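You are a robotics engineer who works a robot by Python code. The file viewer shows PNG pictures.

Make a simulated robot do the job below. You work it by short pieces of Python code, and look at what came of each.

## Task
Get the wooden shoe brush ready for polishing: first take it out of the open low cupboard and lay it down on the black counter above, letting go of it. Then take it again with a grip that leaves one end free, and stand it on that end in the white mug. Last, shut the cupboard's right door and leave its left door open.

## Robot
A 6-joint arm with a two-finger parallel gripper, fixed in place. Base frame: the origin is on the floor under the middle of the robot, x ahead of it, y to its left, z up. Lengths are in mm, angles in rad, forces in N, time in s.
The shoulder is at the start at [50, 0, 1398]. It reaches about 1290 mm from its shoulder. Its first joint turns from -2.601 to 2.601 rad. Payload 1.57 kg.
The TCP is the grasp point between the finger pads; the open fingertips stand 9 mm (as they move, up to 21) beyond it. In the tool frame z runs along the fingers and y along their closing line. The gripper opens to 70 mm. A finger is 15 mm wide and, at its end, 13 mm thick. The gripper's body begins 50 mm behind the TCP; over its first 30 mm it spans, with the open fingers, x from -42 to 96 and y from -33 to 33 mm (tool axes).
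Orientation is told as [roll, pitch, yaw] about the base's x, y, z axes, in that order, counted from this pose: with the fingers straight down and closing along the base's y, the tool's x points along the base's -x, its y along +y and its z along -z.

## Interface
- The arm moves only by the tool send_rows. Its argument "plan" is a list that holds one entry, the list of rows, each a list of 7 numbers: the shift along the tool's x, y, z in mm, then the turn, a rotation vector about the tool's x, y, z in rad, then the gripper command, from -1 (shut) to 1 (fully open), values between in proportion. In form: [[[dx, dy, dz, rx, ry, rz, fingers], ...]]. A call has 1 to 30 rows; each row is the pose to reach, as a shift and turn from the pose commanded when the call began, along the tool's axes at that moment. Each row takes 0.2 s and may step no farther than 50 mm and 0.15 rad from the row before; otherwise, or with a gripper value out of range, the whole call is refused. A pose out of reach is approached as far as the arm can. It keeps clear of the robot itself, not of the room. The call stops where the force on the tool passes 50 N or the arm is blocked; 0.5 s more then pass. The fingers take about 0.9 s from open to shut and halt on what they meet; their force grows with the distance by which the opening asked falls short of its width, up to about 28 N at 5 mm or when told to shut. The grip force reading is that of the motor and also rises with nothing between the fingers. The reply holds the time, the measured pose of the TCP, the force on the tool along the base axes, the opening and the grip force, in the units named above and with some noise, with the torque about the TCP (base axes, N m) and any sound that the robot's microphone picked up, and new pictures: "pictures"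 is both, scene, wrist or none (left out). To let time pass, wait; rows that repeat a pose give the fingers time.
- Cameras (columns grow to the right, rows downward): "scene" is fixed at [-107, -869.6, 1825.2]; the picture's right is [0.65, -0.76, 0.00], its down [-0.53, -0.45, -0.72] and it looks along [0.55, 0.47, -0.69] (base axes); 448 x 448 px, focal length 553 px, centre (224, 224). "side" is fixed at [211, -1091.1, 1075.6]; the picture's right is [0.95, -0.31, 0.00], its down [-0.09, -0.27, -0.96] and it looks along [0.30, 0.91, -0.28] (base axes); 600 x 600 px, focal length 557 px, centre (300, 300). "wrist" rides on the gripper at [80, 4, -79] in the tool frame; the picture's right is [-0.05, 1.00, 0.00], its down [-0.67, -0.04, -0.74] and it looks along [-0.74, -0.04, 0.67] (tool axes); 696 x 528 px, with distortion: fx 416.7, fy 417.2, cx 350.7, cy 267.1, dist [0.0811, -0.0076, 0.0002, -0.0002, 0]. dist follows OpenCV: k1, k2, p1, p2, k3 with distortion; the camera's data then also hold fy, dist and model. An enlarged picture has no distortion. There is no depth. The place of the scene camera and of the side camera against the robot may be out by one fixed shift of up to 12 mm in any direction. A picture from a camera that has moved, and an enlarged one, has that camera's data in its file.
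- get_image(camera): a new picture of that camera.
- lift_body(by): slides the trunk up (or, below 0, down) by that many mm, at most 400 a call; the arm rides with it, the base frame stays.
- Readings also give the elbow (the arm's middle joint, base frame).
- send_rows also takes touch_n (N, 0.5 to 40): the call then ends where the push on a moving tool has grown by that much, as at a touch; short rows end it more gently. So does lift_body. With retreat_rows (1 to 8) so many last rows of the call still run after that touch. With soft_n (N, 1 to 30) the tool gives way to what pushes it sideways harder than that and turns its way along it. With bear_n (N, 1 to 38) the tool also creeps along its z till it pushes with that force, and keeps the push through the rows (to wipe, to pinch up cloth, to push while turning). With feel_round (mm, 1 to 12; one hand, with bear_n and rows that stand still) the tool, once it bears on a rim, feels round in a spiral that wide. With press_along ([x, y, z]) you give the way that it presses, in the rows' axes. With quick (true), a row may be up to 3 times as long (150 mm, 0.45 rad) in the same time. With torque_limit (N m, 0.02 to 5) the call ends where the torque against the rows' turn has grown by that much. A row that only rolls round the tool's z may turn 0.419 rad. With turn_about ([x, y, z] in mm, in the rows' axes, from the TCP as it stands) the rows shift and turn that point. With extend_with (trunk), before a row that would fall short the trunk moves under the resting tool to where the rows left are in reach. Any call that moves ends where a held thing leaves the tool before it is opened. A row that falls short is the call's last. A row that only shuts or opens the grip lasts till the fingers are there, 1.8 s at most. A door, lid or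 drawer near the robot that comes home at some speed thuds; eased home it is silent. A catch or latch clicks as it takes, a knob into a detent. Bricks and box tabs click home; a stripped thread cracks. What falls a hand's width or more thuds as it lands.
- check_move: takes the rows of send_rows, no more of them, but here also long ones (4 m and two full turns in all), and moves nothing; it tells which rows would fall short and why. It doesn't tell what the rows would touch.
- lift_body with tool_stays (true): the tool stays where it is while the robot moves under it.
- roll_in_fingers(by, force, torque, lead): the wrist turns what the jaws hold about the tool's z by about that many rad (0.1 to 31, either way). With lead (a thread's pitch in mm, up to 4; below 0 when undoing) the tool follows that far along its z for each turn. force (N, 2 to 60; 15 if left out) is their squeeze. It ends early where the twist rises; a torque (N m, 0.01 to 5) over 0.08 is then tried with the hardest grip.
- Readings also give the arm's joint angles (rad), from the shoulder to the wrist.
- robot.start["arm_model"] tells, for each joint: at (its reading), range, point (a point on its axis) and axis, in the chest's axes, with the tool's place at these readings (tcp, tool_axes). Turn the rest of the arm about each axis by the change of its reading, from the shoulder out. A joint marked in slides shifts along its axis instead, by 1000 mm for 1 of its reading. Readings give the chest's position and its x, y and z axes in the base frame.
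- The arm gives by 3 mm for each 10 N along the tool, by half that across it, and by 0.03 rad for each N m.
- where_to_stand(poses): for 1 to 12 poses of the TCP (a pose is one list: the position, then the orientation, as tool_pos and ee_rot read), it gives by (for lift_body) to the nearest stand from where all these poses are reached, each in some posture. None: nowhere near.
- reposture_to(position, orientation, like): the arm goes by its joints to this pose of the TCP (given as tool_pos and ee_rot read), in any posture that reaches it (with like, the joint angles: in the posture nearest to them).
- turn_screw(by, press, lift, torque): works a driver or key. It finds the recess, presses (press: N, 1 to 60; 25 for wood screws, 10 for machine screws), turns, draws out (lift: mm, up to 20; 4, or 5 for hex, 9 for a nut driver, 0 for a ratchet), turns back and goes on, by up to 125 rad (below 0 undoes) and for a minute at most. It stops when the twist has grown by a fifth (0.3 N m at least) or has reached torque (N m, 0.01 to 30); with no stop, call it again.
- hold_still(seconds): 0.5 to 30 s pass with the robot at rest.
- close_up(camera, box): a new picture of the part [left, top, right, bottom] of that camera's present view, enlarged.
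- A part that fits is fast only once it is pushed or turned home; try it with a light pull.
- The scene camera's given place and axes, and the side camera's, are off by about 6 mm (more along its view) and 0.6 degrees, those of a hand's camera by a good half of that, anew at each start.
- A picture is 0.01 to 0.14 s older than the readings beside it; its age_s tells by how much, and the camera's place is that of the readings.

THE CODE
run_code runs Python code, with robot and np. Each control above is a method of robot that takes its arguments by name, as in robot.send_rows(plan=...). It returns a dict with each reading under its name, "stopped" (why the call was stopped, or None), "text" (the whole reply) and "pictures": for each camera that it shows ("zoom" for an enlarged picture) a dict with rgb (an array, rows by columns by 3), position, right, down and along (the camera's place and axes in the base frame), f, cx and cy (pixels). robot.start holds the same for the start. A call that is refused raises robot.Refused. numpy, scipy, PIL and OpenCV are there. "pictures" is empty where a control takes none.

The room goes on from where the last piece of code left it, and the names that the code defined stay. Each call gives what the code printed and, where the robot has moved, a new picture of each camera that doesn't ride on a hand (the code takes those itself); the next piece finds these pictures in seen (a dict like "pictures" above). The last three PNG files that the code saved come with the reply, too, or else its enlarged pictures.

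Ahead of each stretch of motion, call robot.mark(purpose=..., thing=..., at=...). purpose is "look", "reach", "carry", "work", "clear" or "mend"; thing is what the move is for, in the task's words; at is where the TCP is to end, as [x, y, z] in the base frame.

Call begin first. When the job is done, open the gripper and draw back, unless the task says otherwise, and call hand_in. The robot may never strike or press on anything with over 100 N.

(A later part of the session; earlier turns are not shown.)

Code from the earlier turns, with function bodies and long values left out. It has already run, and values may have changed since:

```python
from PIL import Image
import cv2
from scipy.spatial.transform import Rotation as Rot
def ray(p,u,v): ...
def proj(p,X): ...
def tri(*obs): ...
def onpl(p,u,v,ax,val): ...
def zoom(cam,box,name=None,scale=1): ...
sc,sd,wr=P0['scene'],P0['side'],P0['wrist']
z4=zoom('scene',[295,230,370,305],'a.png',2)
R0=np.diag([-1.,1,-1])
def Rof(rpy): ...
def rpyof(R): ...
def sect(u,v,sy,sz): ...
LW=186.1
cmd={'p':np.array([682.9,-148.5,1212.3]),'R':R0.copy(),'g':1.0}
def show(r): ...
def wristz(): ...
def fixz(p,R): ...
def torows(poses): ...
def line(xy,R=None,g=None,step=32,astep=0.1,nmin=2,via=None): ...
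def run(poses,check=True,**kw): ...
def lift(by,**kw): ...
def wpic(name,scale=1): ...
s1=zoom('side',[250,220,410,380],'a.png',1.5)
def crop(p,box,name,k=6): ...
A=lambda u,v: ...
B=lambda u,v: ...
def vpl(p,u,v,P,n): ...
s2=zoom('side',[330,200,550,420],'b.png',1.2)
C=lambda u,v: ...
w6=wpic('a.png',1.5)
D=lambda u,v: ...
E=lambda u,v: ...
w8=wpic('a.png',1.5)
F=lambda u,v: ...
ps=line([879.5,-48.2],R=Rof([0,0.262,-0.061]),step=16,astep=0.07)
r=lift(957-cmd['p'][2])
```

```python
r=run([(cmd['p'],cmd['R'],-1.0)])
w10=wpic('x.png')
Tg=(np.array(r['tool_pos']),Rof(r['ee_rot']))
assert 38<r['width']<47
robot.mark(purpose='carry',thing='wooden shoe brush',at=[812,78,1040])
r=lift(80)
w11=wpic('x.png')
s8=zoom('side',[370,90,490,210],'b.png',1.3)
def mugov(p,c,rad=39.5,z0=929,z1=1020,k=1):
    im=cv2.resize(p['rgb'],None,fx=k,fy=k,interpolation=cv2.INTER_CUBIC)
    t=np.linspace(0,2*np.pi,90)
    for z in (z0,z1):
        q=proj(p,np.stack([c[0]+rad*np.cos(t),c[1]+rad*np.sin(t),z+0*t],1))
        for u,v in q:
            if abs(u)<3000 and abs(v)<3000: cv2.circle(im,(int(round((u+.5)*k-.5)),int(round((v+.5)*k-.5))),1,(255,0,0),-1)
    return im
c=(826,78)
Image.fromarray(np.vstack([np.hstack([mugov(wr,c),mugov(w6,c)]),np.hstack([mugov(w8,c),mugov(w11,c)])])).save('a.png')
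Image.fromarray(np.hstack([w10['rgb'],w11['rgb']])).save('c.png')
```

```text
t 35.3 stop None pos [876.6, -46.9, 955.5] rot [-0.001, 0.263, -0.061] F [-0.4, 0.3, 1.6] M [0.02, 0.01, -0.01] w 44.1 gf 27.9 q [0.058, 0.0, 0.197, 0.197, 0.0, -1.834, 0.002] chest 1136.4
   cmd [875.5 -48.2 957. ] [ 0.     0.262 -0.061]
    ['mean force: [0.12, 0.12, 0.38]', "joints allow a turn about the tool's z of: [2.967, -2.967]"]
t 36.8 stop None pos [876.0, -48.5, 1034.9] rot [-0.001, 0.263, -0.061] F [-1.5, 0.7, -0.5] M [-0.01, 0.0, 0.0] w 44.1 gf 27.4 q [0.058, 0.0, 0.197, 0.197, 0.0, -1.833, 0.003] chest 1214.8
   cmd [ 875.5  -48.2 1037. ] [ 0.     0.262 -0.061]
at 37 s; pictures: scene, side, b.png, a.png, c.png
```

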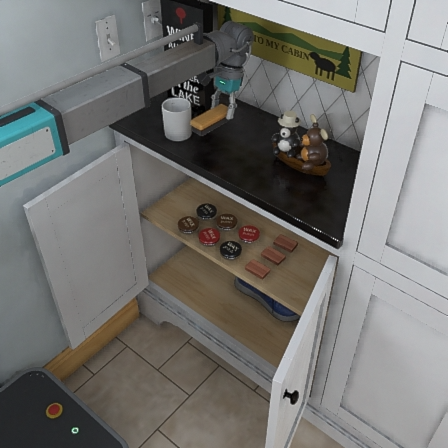

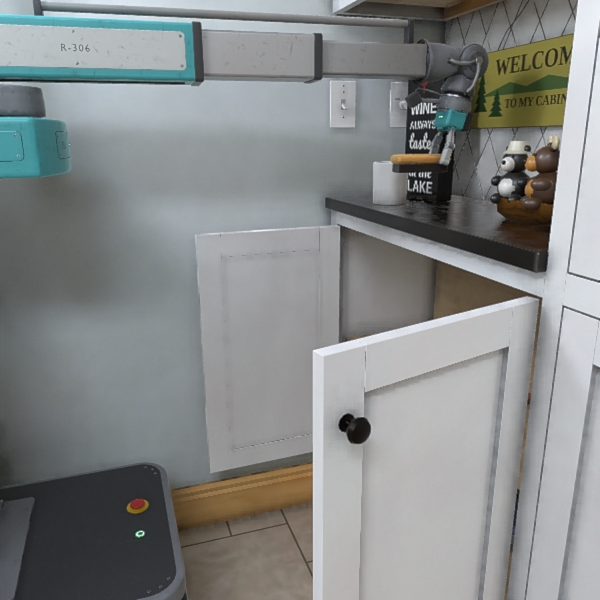

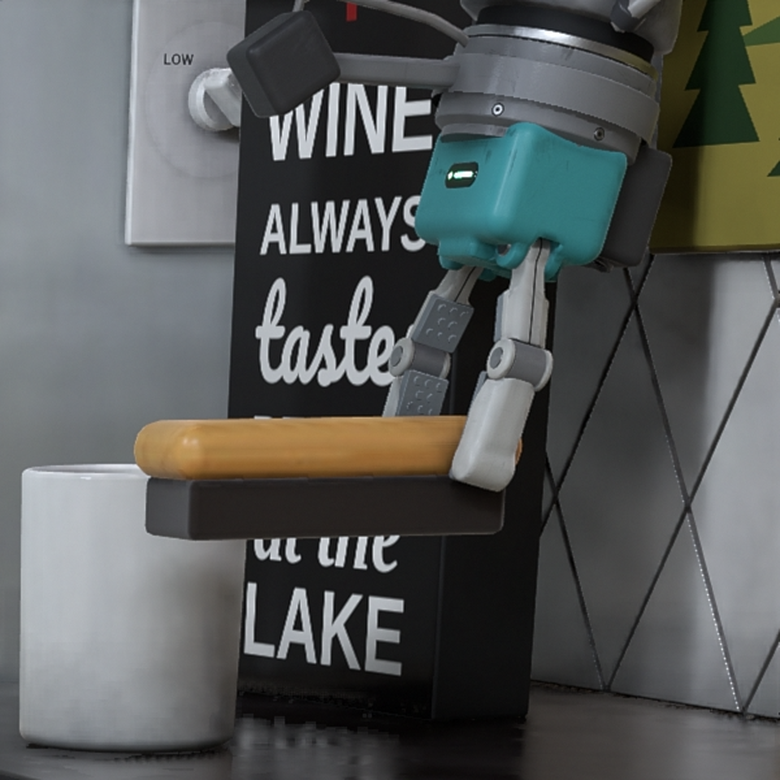

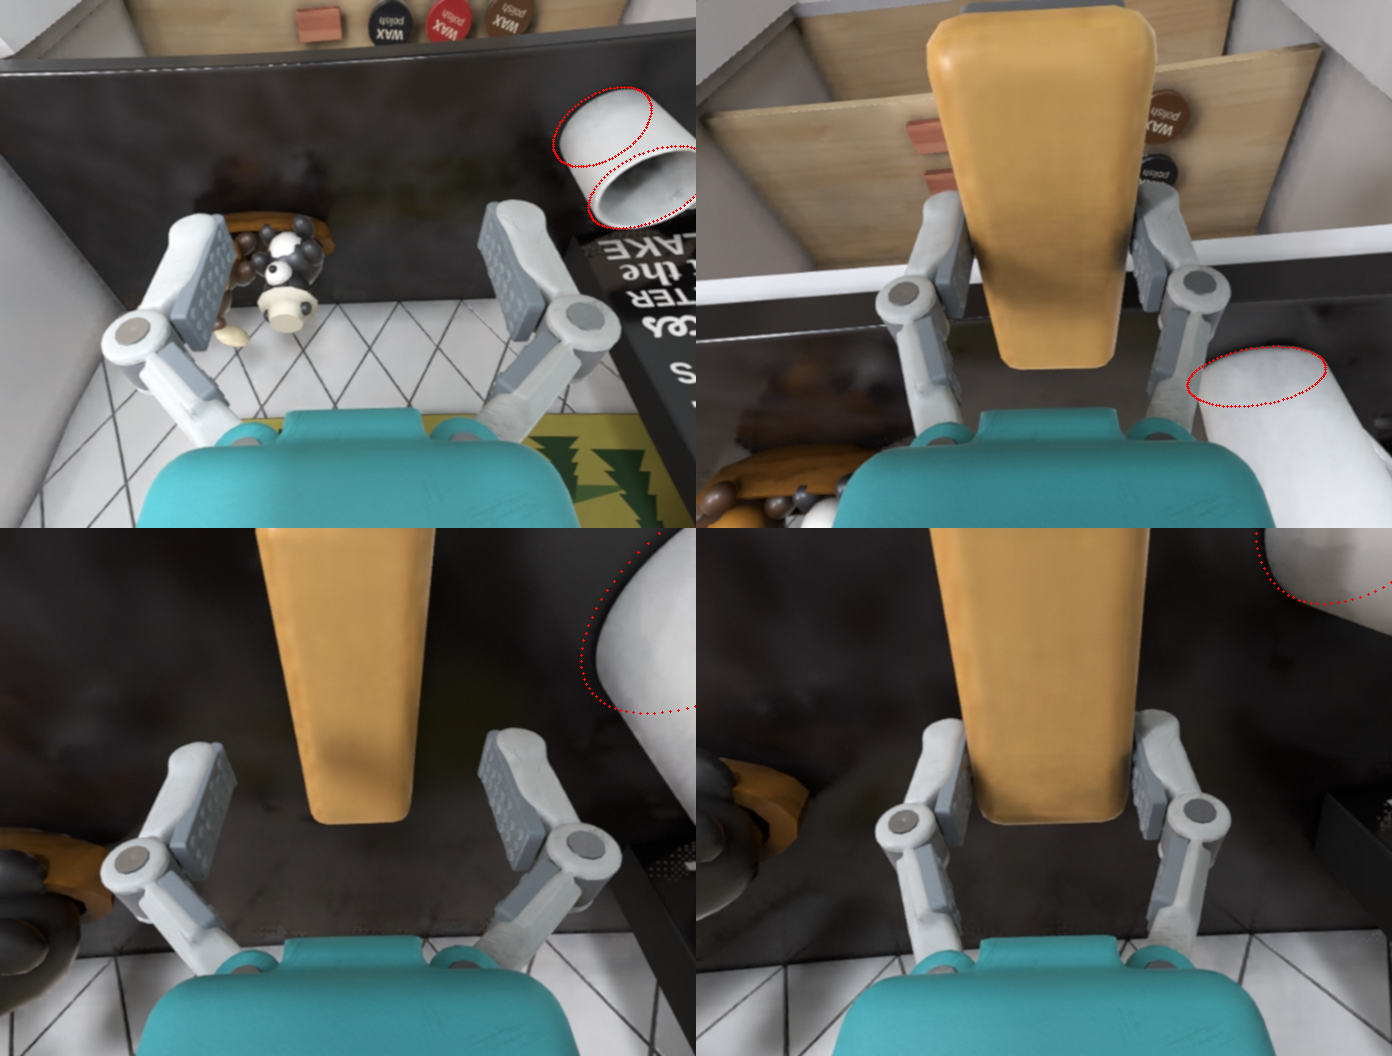

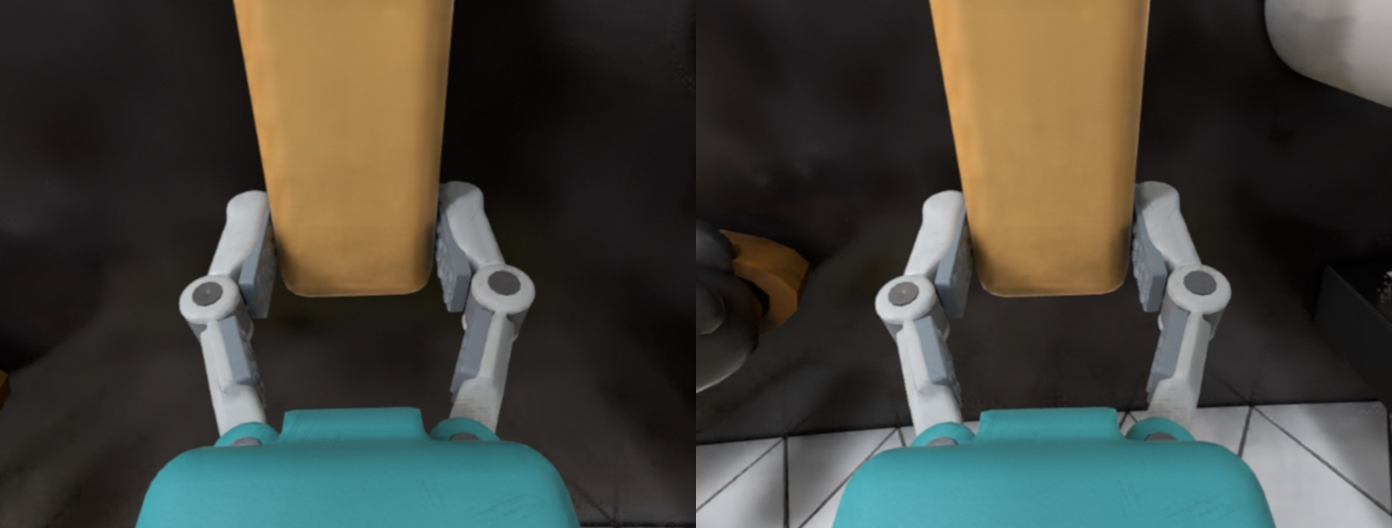

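```python
Rb=Rot.from_euler('z',-0.061).as_matrix()
box=np.array([[x,y,z] for x in np.linspace(-105,13,12) for y in (-22,22) for z in (-30,5)])
boxT=(Tg[1].T@Rb@box.T).T
sm=lambda t:(lambda s:3*s*s-2*s**3)(np.clip(t,0,1))
p0=cmd['p'].copy();ps=[];N=23;mc=np.array([826,80.])
for i in range(1,N+1):
    t=i/N;a=sm(t/0.85);b=sm((t-0.42)/0.58)
    R=Rof([0,0.262-np.pi/2*a,-0.061+(0.103+0.061)*b])
    ps.append((fixz([p0[0]+(813.5-p0[0])*sm(t),p0[1]+(78.7-p0[1])*b],R),R,-1.0))
cl=[]
for p,R,g in ps:
    X=p+boxT@R.T
    dr=np.linalg.norm(X[:,:2]-mc,axis=1)-40;dz=X[:,2]-1020
    cl.append((np.hypot(np.maximum(dr,0),np.maximum(dz,0)).min(),X[:,2].min()-926))
cl=np.array(cl);print('clear mug, counter',cl.min(0))
assert cl.min()>20
r=run(ps)
w12=wpic('a.png',1.5)
s9=zoom('side',[325,85,455,215],'b.png',1.5)
c9=zoom('scene',[125,45,225,145],'c.png',2)
```

```text
clear mug, counter [19.21391416 31.33700419]
Traceback (most recent call last):
  File "code19", line 17, in <module>
    assert cl.min()>20
           ^^^^^^^^^^^
AssertionError
at 37 s; pictures: none, as the robot has not moved
```

```python
ps=[]
for i in range(1,N+1):
    t=i/N;a=sm(t/0.85);b=sm((t-0.48)/0.52)
    R=Rof([0,0.262-np.pi/2*a,-0.061+(0.103+0.061)*b])
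    ps.append((fixz([p0[0]+(813.5-p0[0])*sm(t),p0[1]+(78.7-p0[1])*b],R),R,-1.0))
cl=[]
for p,R,g in ps:
    X=p+boxT@R.T
    dr=np.linalg.norm(X[:,:2]-mc,axis=1)-40;dz=X[:,2]-1020
    cl.append((np.hypot(np.maximum(dr,0),np.maximum(dz,0)).min(),X[:,2].min()-926))
cl=np.array(cl);print('clear mug, counter',cl.min(0))
assert cl.min()>20
r=run(ps)
w12=wpic('a.png',1.5)
s9=zoom('side',[325,85,455,215],'b.png',1.5)
c9=zoom('scene',[125,45,225,145],'c.png',2)
```

```text
clear mug, counter [26.75243588 31.33700419]
t 41.7 stop None pos [812.6, 80.7, 1167.5] rot [-0.01, -1.306, 0.11] F [-0.9, 0.0, -1.3] M [0.04, 0.04, 0.04] w 44.1 gf 28.1 q [-0.105, 0.0, 0.054, 0.054, -0.016, -0.264, 0.014] chest 1214.8
   cmd [ 813.5   78.7 1168.5] [-0.    -1.309  0.103]
    ["joints allow a turn about the tool's z of: [2.967, -2.967]"]
at 42 s; pictures: scene, side, a.png, b.png, c.png
```

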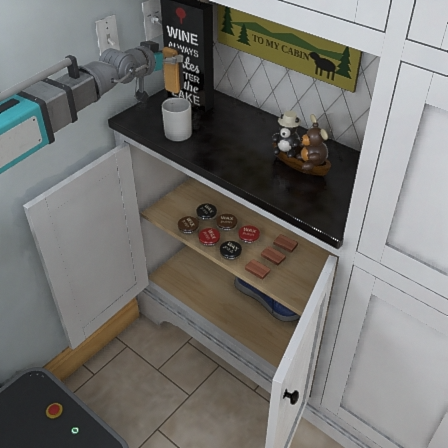

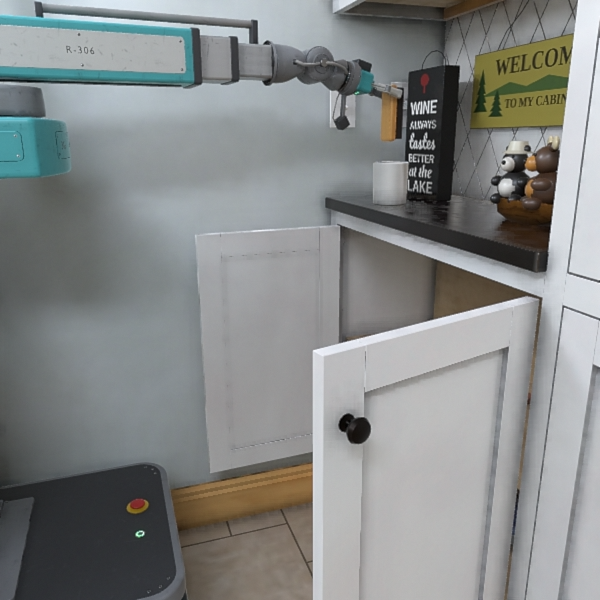

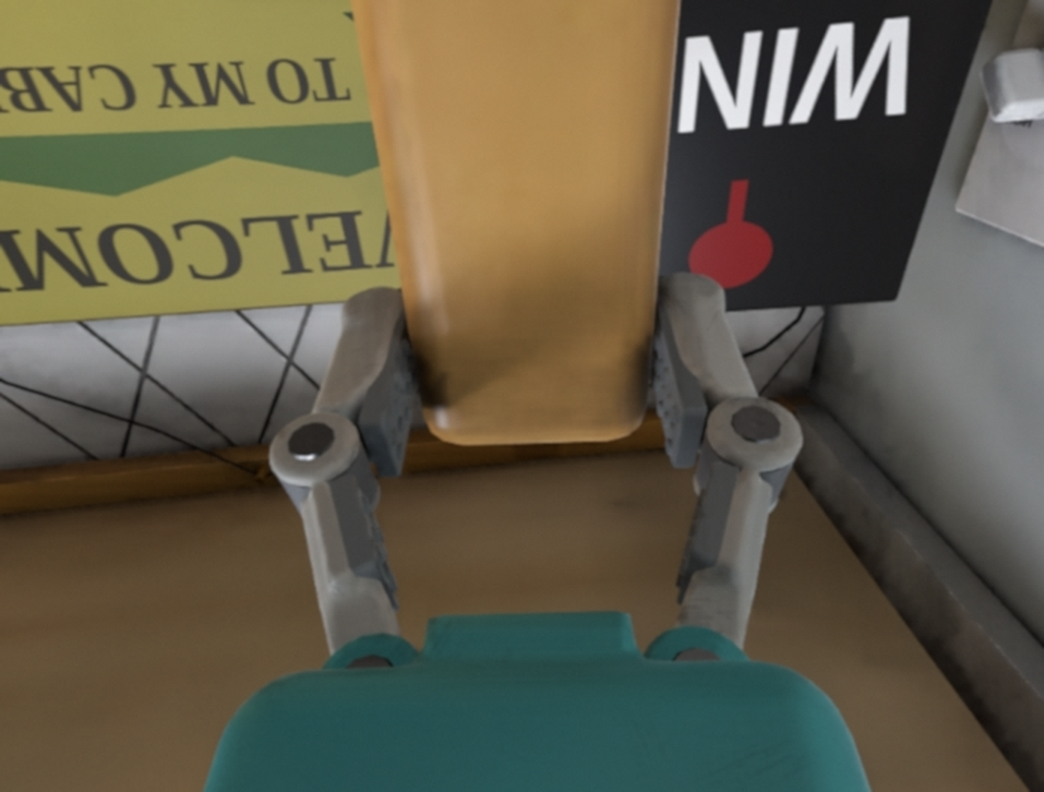

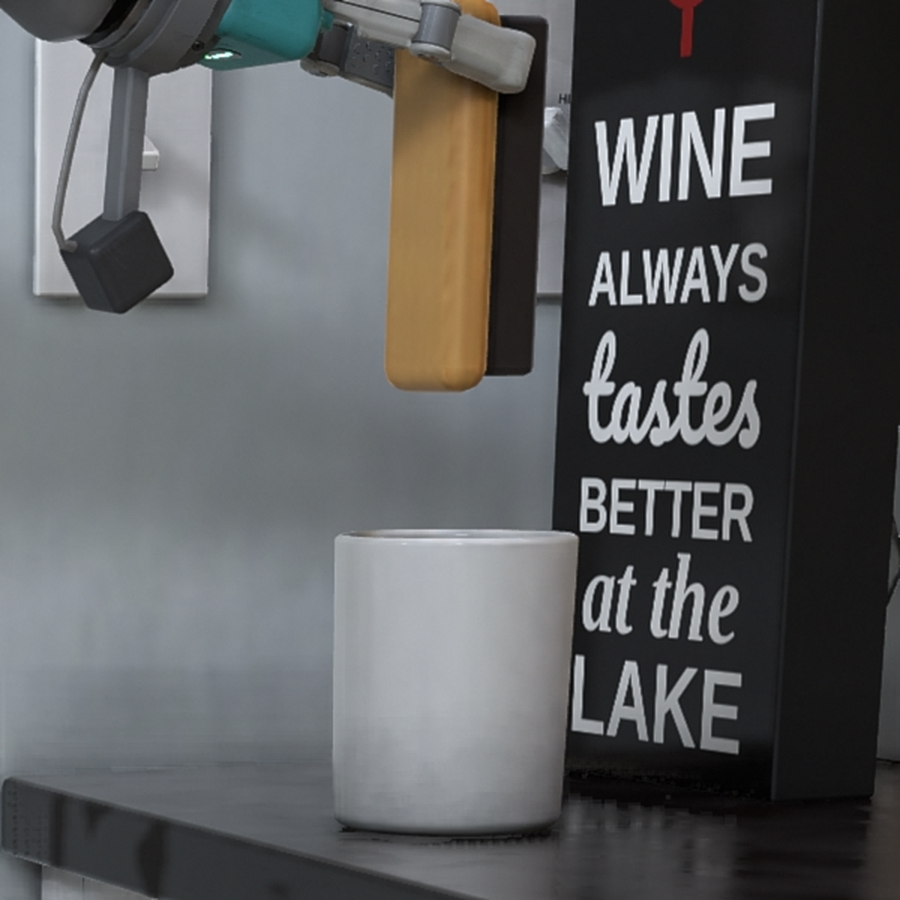

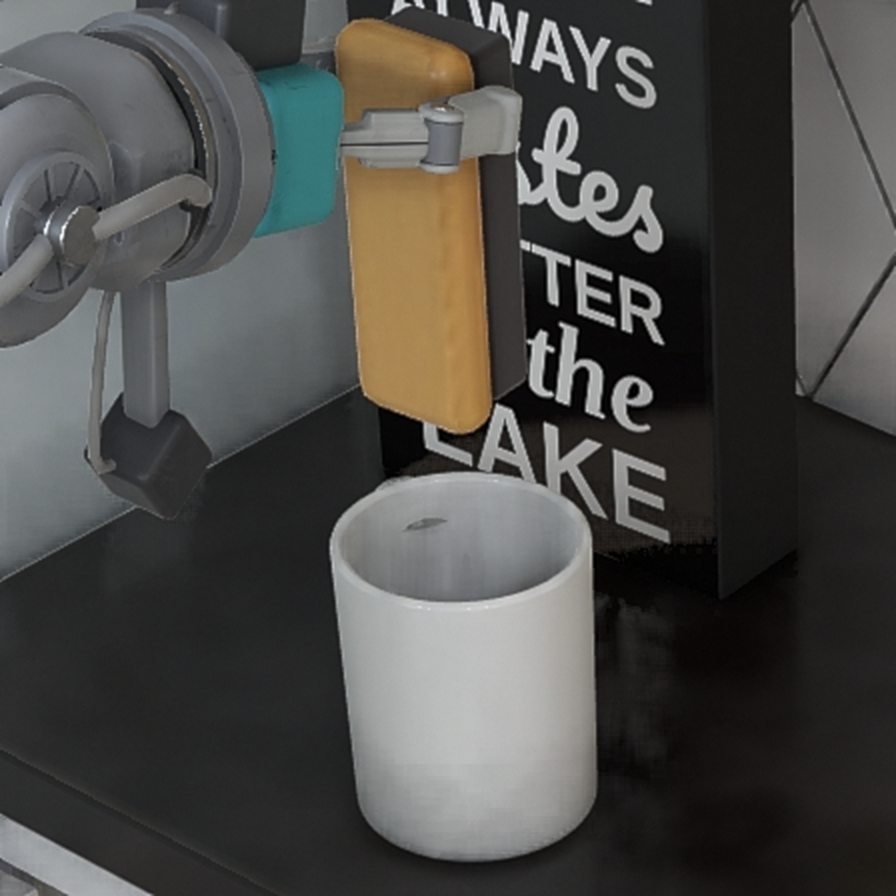

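```python
G=lambda u,v:(s9,u/1.5-.5,v/1.5-.5)
H=lambda u,v:(c9,u/2-.5,v/2-.5)
m,_=tri(G(456,537),H(461,541));print('rim',m,_)
print('rim dia',np.linalg.norm(onpl(*H(330,546),2,m[2])-onpl(*H(593,538),2,m[2])),np.linalg.norm(onpl(*H(340,545),2,m[2])-onpl(*H(584,537),2,m[2])))
b,_=tri(G(532,373),H(524,387));print('bristle corner',b-m,_)
b,_=tri(G(459,380),H(442,393));print('end centre',b-m,_)
Rn=Rof(r['ee_rot']);pn=np.array(r['tool_pos'])
for nm,v in (('corner',[-101,-18,-30]),('centre',[-103,0,-12.5])):
    print('expected',nm,pn+Rn@Tg[1].T@Rb@np.array(v)-[826,80,1020])
```

```text
rim [ 807.9   78.5 1021.5] [1.4, 1.4]
rim dia 79.56915231419774 73.7634733455523
bristle corner [ 16.1 -15.2  51.3] [1.9, 1.9]
end centre [ 0.1  3.5 49.2] [1.7, 1.7]
expected corner [ 18.11124274 -14.42848509  46.48925542]
expected centre [-1.12259999  1.70423458 44.47812387]
at 42 s; pictures: none, as the robot has not moved
```

```python
robot.mark(purpose='carry',thing='wooden shoe brush',at=[813,79,1033])
r=lift(-143,touch_n=3)
w13=wpic('a.png',1.2)
s10=zoom('side',[320,115,430,225],'b.png',1.5)
c10=zoom('scene',[130,60,220,150],'c.png',2)
```

```text
t 50.3 stop the force on the tool changed by as much as was asked; the commanded pose is now the measured one pos [813.6, 79.5, 1032.6] rot [-0.014, -1.311, 0.115] F [0.1, 0.6, 1.9] M [-0.03, -0.02, 0.02] w 44.1 gf 27.4 q [-0.105, 0.0, 0.054, 0.054, -0.016, -0.262, 0.012] chest 1081.1
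   cmd [ 813.5   78.7 1034.8] [-0.    -1.309  0.103]
    ['stopped: the force on the tool changed by as much as was asked; the commanded pose is now the measured one']
at 50 s; pictures: scene, side, a.png, b.png, c.png
```

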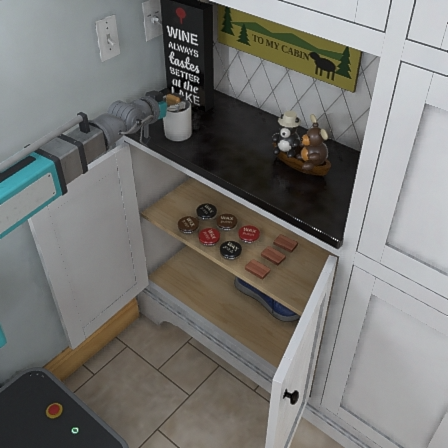

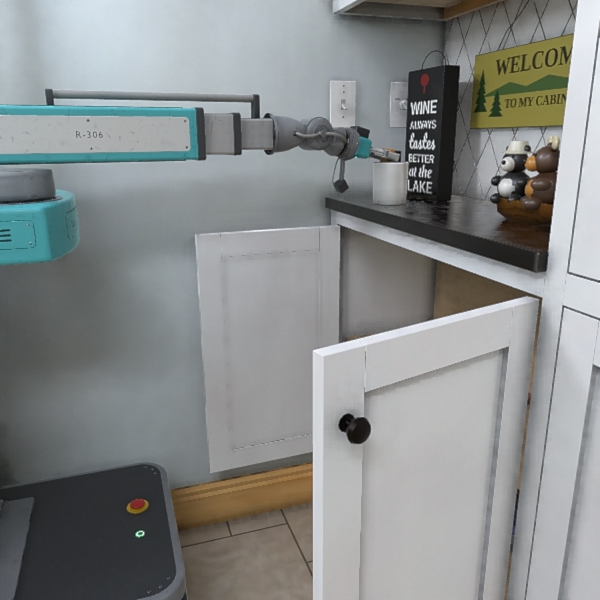

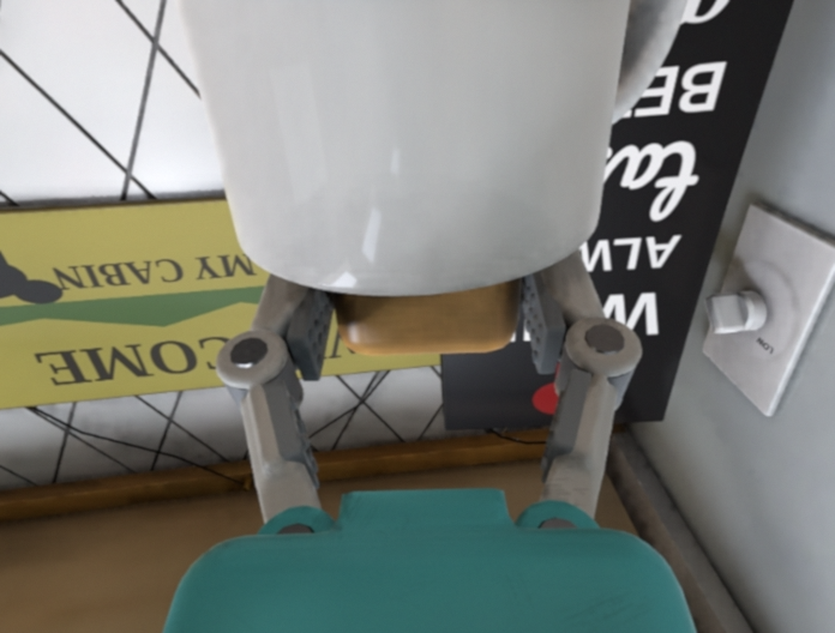

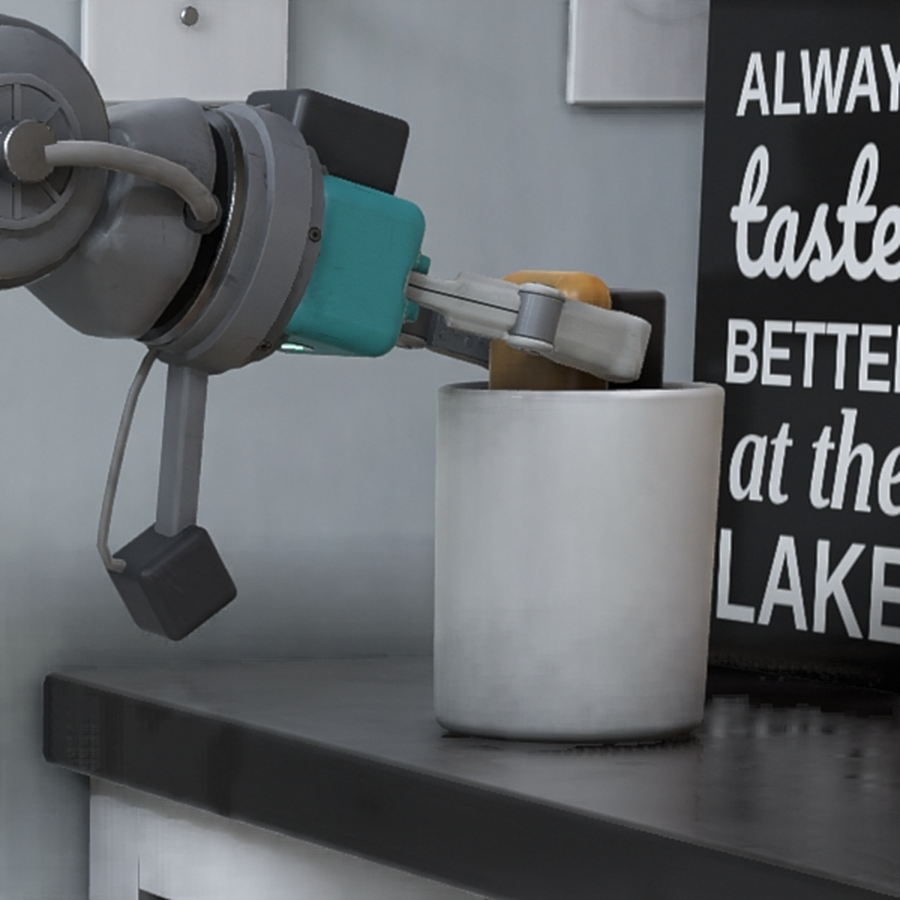

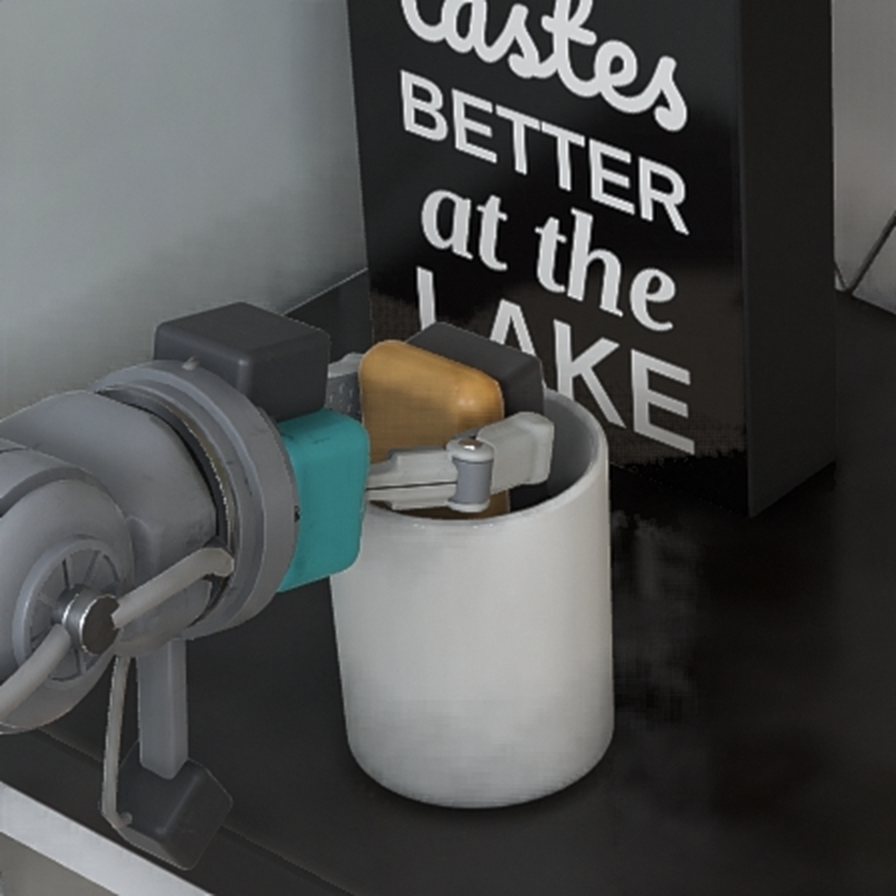

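```python
cmd['p']=np.array([813.2,80.,1032.9]);cmd['R']=Rof([-0.012,-1.309,0.113])
robot.mark(purpose='clear',thing='wooden shoe brush',at=[700,68,1045])
r=run([(cmd['p'],cmd['R'],0.55),(cmd['p'],cmd['R'],1.0)])
w14=wpic('a.png',1.2)
s11=zoom('side',[320,115,430,225],'b.png',1.5)
c11=zoom('scene',[130,60,220,150],'c.png',2)
off=np.array([17,1.5,-2])
print('hinge inner/outer',onpl(z4,412/2,300/2,2,860)+off,onpl(z4,503/2,327/2,2,860)+off,'frame corner',onpl(z4,528/2,318/2,2,863)+off)
print('hinge outer tri',tri((z4,503/2,327/2),(s2,684/1.2,325/1.2))[0]+off,'inner',tri((z4,412/2,300/2),(s2,645/1.2,315/1.2))[0]+off)
print('free inner/outer',onpl(s1,355/1.5,734/1.5,2,862)+off,onpl(s1,415/1.5,768/1.5,2,862)+off)
print('rail bottom',onpl(*D(100,412),2,860),onpl(*D(900,347),2,860),'counter bottom',onpl(*D(100,450),0,748))
```

```text
t 51.4 stop None pos [813.7, 79.6, 1032.3] rot [-0.014, -1.309, 0.115] F [0.5, 0.7, 0.4] M [0.02, 0.04, 0.0] w 69.9 gf 0.1 q [-0.105, 0.0, 0.054, 0.054, -0.016, -0.264, 0.012] chest 1081.1
   cmd [ 813.2   80.  1032.9] [-0.012 -1.309  0.113]
    ['mean force: [-0.01, -0.2, 0.35]', "joints allow a turn about the tool's z of: [2.967, -2.967]"]
hinge inner/outer [ 761.7 -473.5  858. ] [ 767.2 -491.3  858. ] frame corner [ 769.8 -494.9  861. ]
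hinge outer tri [ 767.1 -492.5  860. ] inner [ 761.8 -474.8  860. ]
free inner/outer [ 410.1 -576.2  860. ] [ 414.9 -595.4  860. ]
rail bottom [ 766.7 -245.9  860. ] [765.8 111.  860. ] counter bottom [ 748.  -215.3  899.4]
at 51 s; pictures: scene, side, a.png, b.png, c.png
```

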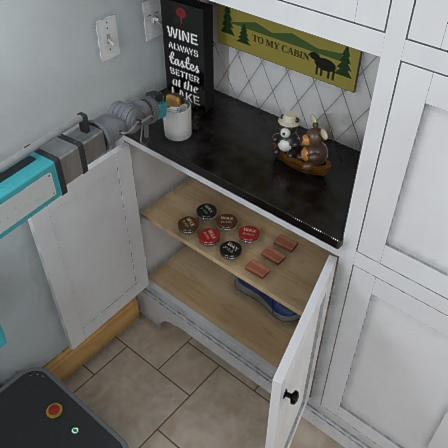

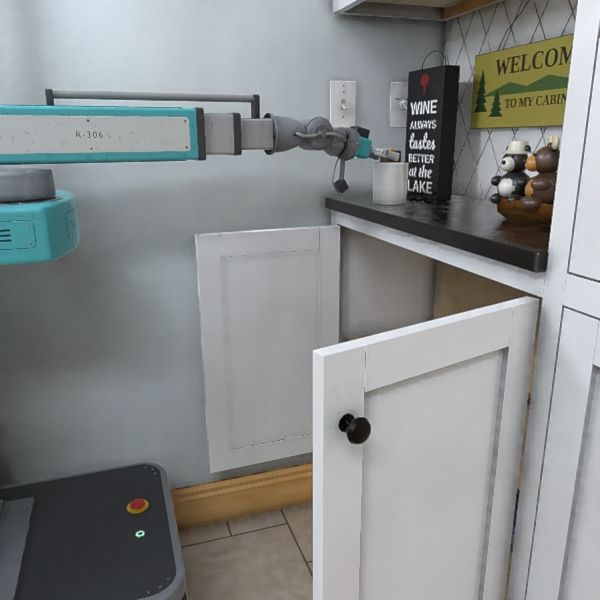

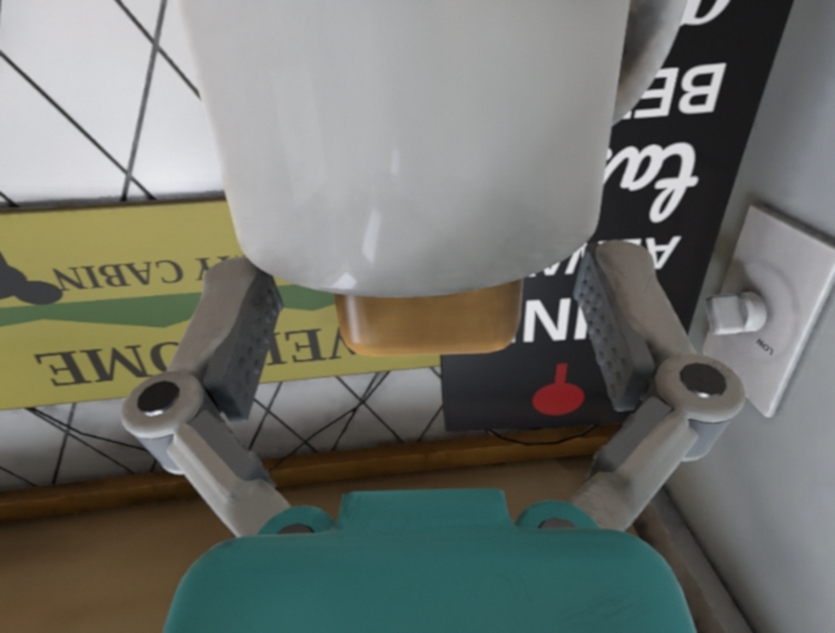

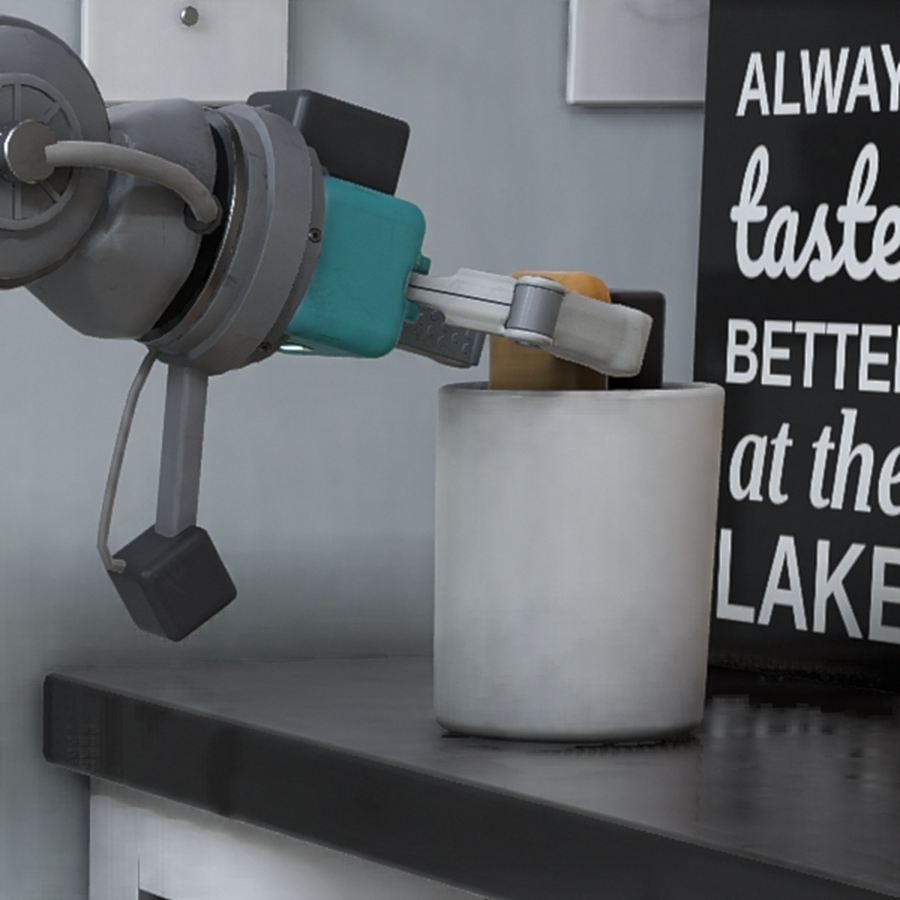

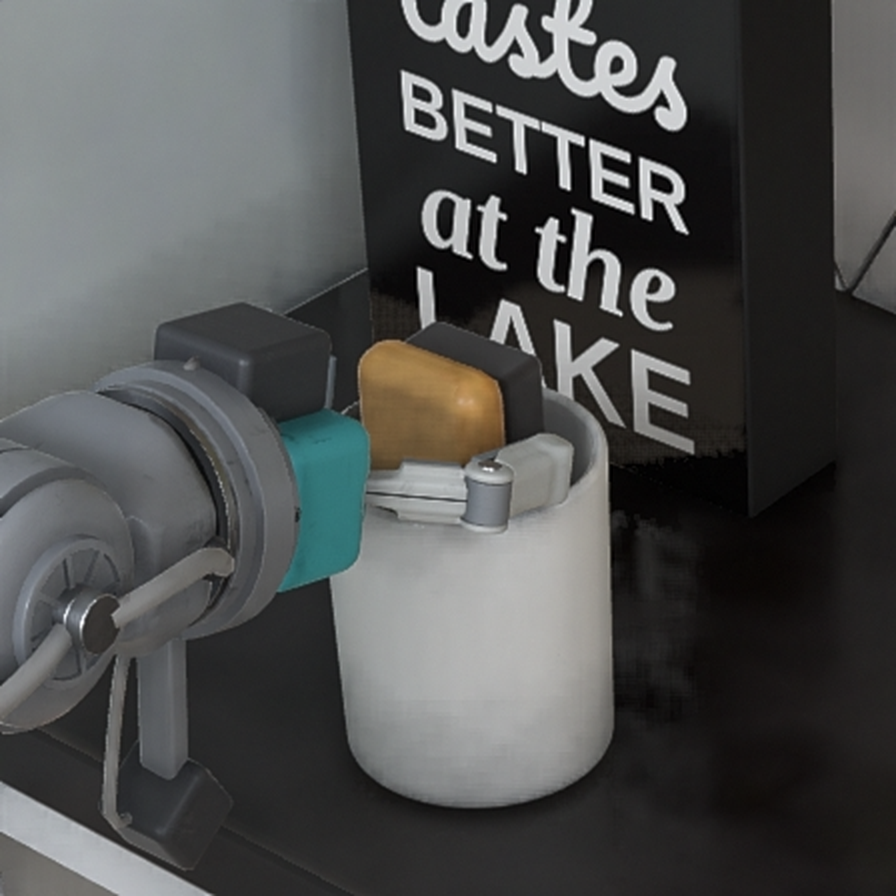

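```python
def fk(q,z):
    yaw,rr,q5,q6,q7=q
    R=(Rot.from_euler('z',yaw)*Rot.from_euler('x',q5)*Rot.from_euler('y',-(q6+np.pi/2))*Rot.from_euler('z',-q7)).as_matrix()@R0
    W=np.array([50+rr*np.cos(yaw),rr*np.sin(yaw),z]);return W+LW*R[:,2],R
def ik(p,R):
    W=p-LW*R[:,2];yaw=np.arctan2(W[1],W[0]-50);rr=np.hypot(W[1],W[0]-50)
    M=Rot.from_euler('z',-yaw).as_matrix()@R@R0
    a,b,c=Rot.from_matrix(M).as_euler('XYZ')
    return np.array([yaw,rr,a,-b-np.pi/2,-c])
Hh=np.array([767.,-493.]);PH0=106.2
def doorpose(ph,gap=0,rho=315):
    f=np.radians(ph);u=max(ph,0)/PH0
    h=np.radians(max(ph,0)-51*u**2.1);el=np.radians(37+8*u)
    R=Rof([0,-(np.pi/2-el),h])
    tip=Hh+rho*np.array([-np.sin(f),np.cos(f)])+(gap+4+6*u)*np.array([-np.cos(f),-np.sin(f)])
    return fixz(tip-21*R[:2,2],R),R
for ph in (106.2,90,70,50,30,15,0): print(ph,doorpose(ph)[0].round(0),ik(*doorpose(ph)).round(2))
zw=wristz();qa=ik(cmd['p'],cmd['R']);print(zw,qa)
ps=[]
for s,b in [(0.05,0.5),(0.22,0.9),(0.5,1),(0.8,1),(1,1)]:
    q=qa.copy();q[1]-=92*s;q[3]+=0.06*b;ps.append((*fk(q,zw),1.0))
robot.mark(purpose='clear',thing='wooden shoe brush',at=ps[-1][0].round().tolist())
r=run(ps);assert not r['stopped']
qa=ik(cmd['p'],cmd['R']);pb,Rb2=doorpose(PH0,gap=28);qb=ik(pb,Rb2)
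ps=[];N=25
for i in range(1,N+1):
    t=i/N;s=0.4*t+0.6*sm(t)
    ps.append((*fk(qa+(qb-qa)*s,zw),1.0 if i<6 else -1.0))
P=np.array([cmd['p']]+[p for p,_,_ in ps]);print(np.linalg.norm(np.diff(P,axis=0),axis=1).max(),P[:,0].max(),P[:,2].min())
robot.mark(purpose='reach',thing="cupboard's right door",at=(pb+[0,0,-120]).round().tolist())
r=run(ps);assert not r['stopped']
w15=wpic('a.png')
```

```text
106.2 [ 459. -603.  949.] [-1.1300e+00  7.8518e+02  7.1000e-01 -1.9300e+00 -1.9600e+00]
90 [ 443. -514.  952.] [ -1.1  697.69   0.75  -1.91  -1.91]
70 [ 458. -404.  956.] [ -1.01 598.87   0.81  -1.79  -1.77]
50 [ 509. -306.  960.] [ -0.85 528.37   0.86  -1.54  -1.55]
30 [ 590. -230.  963.] [ -0.62 505.51   0.82  -1.2   -1.25]
15 [ 665. -194.  966.] [-4.5000e-01  5.2574e+02  6.9000e-01 -9.3000e-01 -9.4000e-01]
0 [ 746. -178.  969.] [-3.1000e-01  5.7581e+02  3.9000e-01 -7.1000e-01 -5.0000e-01]
1081.062206163997 [ 1.05622331e-01  5.87623297e+02 -1.88297836e-02 -2.61824540e-01
  1.62787297e-02]
t 52.9 stop None pos [723.8, 69.7, 1044.7] rot [-0.02, -1.371, 0.12] F [-0.1, 0.4, 0.6] M [-0.02, 0.03, 0.02] w 69.9 gf 0.0 q [-0.105, 0.0, 0.009, 0.009, -0.016, -0.201, 0.012] chest 1081.1
   cmd [ 724.2   70.8 1043.8] [-0.014 -1.369  0.116]
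    ["joints allow a turn about the tool's z of: [2.967, -2.967]"]
40.320307922944785 763.1691165049847 918.7805002164794
t 55.8 stop stopped in row 13: the force on the tool passed its limit at 60 N (the readings are from after the stop); the commanded pose is now the measured one pos [739.0, -266.1, 937.6] rot [-0.254, -0.643, 0.393] F [-2.8, 0.2, 5.3] M [0.04, -0.08, 0.0] w 0.1 gf 0.0 q [0.433, 0.0, 0.075, 0.075, 0.319, -0.955, -0.845] chest 1083.0
   cmd [ 739.  -266.1  937.6] [-0.254 -0.643  0.393]
    ["joints allow a turn about the tool's z of: [3.84, -2.094]", 'stops so far: 1, the hardest at 60 N', 'stopped in row 13: the force on the tool passed its limit at 60 N (the readings are from after the stop); the commanded pose is now the measured one']
Traceback (most recent call last):
  File "code24", line 32, in <module>
    r=run(ps);assert not r['stopped']
                     ^^^^^^^^^^^^^^^^
AssertionError
at 56 s; hardest force stop 60 N; pictures: scene, side
```

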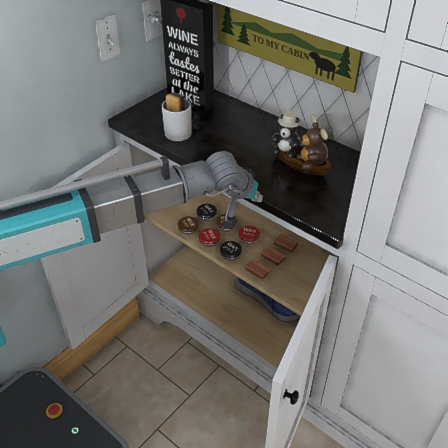

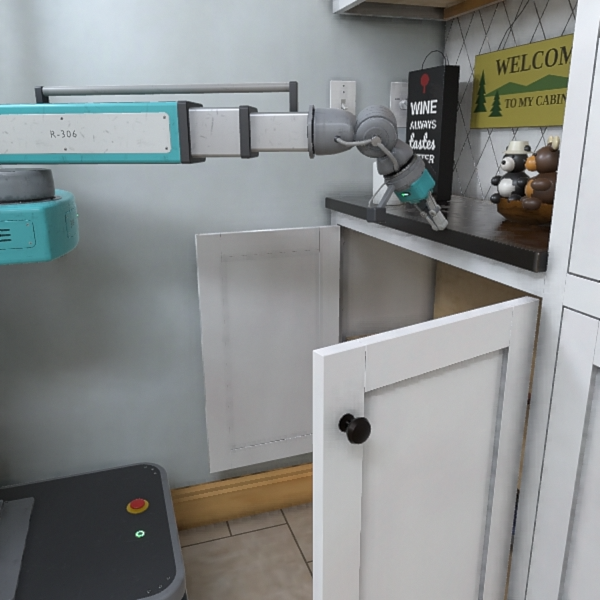

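```python
s12=zoom('side',[380,160,480,260],'a.png',1.3)
c12=zoom('scene',[140,70,350,280],'b.png',2)
a=seen['scene']['rgb'].astype(float);b=sc['rgb'].astype(float)
Image.fromarray(np.clip(np.abs(a-b)*4,0,255).astype(np.uint8)).resize((896,896)).save('c.png')
import itertools
def grid(xs,ys,zs): return np.array(list(itertools.product(xs,ys,zs)),float)
TIP=grid((-7.5,7.5),(-13,13),(21,10))
HAND=np.vstack([grid((-10,10),(-18,18),(-5,-22)),grid((-42,0,25),(-30,0,30),(-50,-90,-130)),grid((65,103),(-12,20),(-65,-103)),grid((-42,42),(-50,50),(-150,-228))])
def dbox(X,lo,hi): return np.linalg.norm(np.maximum(np.maximum(np.array(lo)-X,X-np.array(hi)),0),axis=1).min()
def ddoor(X,ph):
    f=np.radians(ph);Y=X[:,:2]-Hh
    L=np.stack([Y@[-np.sin(f),np.cos(f)],Y@[-np.cos(f),-np.sin(f)],X[:,2]],1)
    return min(dbox(L,[0,-20,200],[367,0,860]),dbox(L,[315,0,755],[352,32,790]))
def clear(p,R,ph):
    X=p+np.vstack([TIP,HAND])@R.T
    return [dbox(X,[747,-505,893],[1090,290,927]),dbox(X,[764,-1500,0],[1100,-495,2200]),ddoor(X[len(TIP):],ph),ddoor(X[:len(TIP)],ph)]
print('now',np.round(clear(cmd['p'],cmd['R'],PH0),1))
zw=wristz();qa=ik(cmd['p'],cmd['R']);pb,Rb2=doorpose(PH0,gap=28);qb=ik(pb,Rb2);print(zw,qa,qb)
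ps=[];N=20
qc=qa.copy();qc[1]-=75;qc[0]-=0.02
qd=qb+(qa-qb)*0.3;qd[1]-=70
for i in range(1,N+1):
    t=i/N;s=0.4*t+0.6*sm(t)
    q=(1-s)**3*qa+3*s*(1-s)**2*qc+3*s*s*(1-s)*qd+s**3*qb
    ps.append((*fk(q,zw),-1.0))
for p,R,g in ps: print(p.round(0),np.round(clear(p,R,PH0),0))
print(robot.check_move(plan=[torows(ps)])['text'])
print('descent',np.round(np.min([clear(pb-[0,0,d],Rb2,PH0) for d in range(0,125,5)],0)))
```

```text
now [  0.  204.8 205.6 202.1]
1081.7573341574343 [-4.33241092e-01  6.29477890e+02  3.19781819e-01 -9.54440418e-01
 -8.43817791e-01] [-1.13716990e+00  8.12855302e+02  7.11941702e-01 -1.93621587e+00
 -1.96340829e+00]
[ 734. -265.  937.] [  0. 207. 207. 203.]
[ 727. -266.  937.] [  1. 210. 208. 203.]
[ 718. -269.  936.] [  7. 210. 207. 202.]
[ 708. -275.  935.] [ 17. 208. 203. 198.]
[ 697. -284.  932.] [ 28. 202. 197. 191.]
[ 685. -298.  930.] [ 41. 194. 186. 181.]
[ 672. -316.  927.] [ 54. 181. 172. 168.]
[ 657. -337.  924.] [ 68. 167. 153. 151.]
[ 642. -362.  922.] [ 84. 155. 130. 133.]
[ 625. -389.  921.] [100. 146. 106. 113.]
[ 607. -418.  921.] [118. 145.  84.  93.]
[ 589. -448.  922.] [137. 153.  68.  74.]
[ 569. -478.  925.] [156. 169.  64.  59.]
[ 550. -508.  929.] [175. 188.  64.  50.]
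[ 531. -536.  933.] [196. 208.  66.  51.]
[ 513. -561.  938.] [218. 226.  76.  56.]
[ 498. -584.  942.] [238. 243.  79.  61.]
[ 484. -603.  945.] [257. 257.  84.  66.]
[ 474. -618.  948.] [272. 268.  90.  71.]
[ 467. -630.  950.] [283. 275.  95.  77.]
every row is in reach
descent [283. 275.  31.  20.]
at 56 s; pictures: scene, side, a.png, b.png, c.png
```

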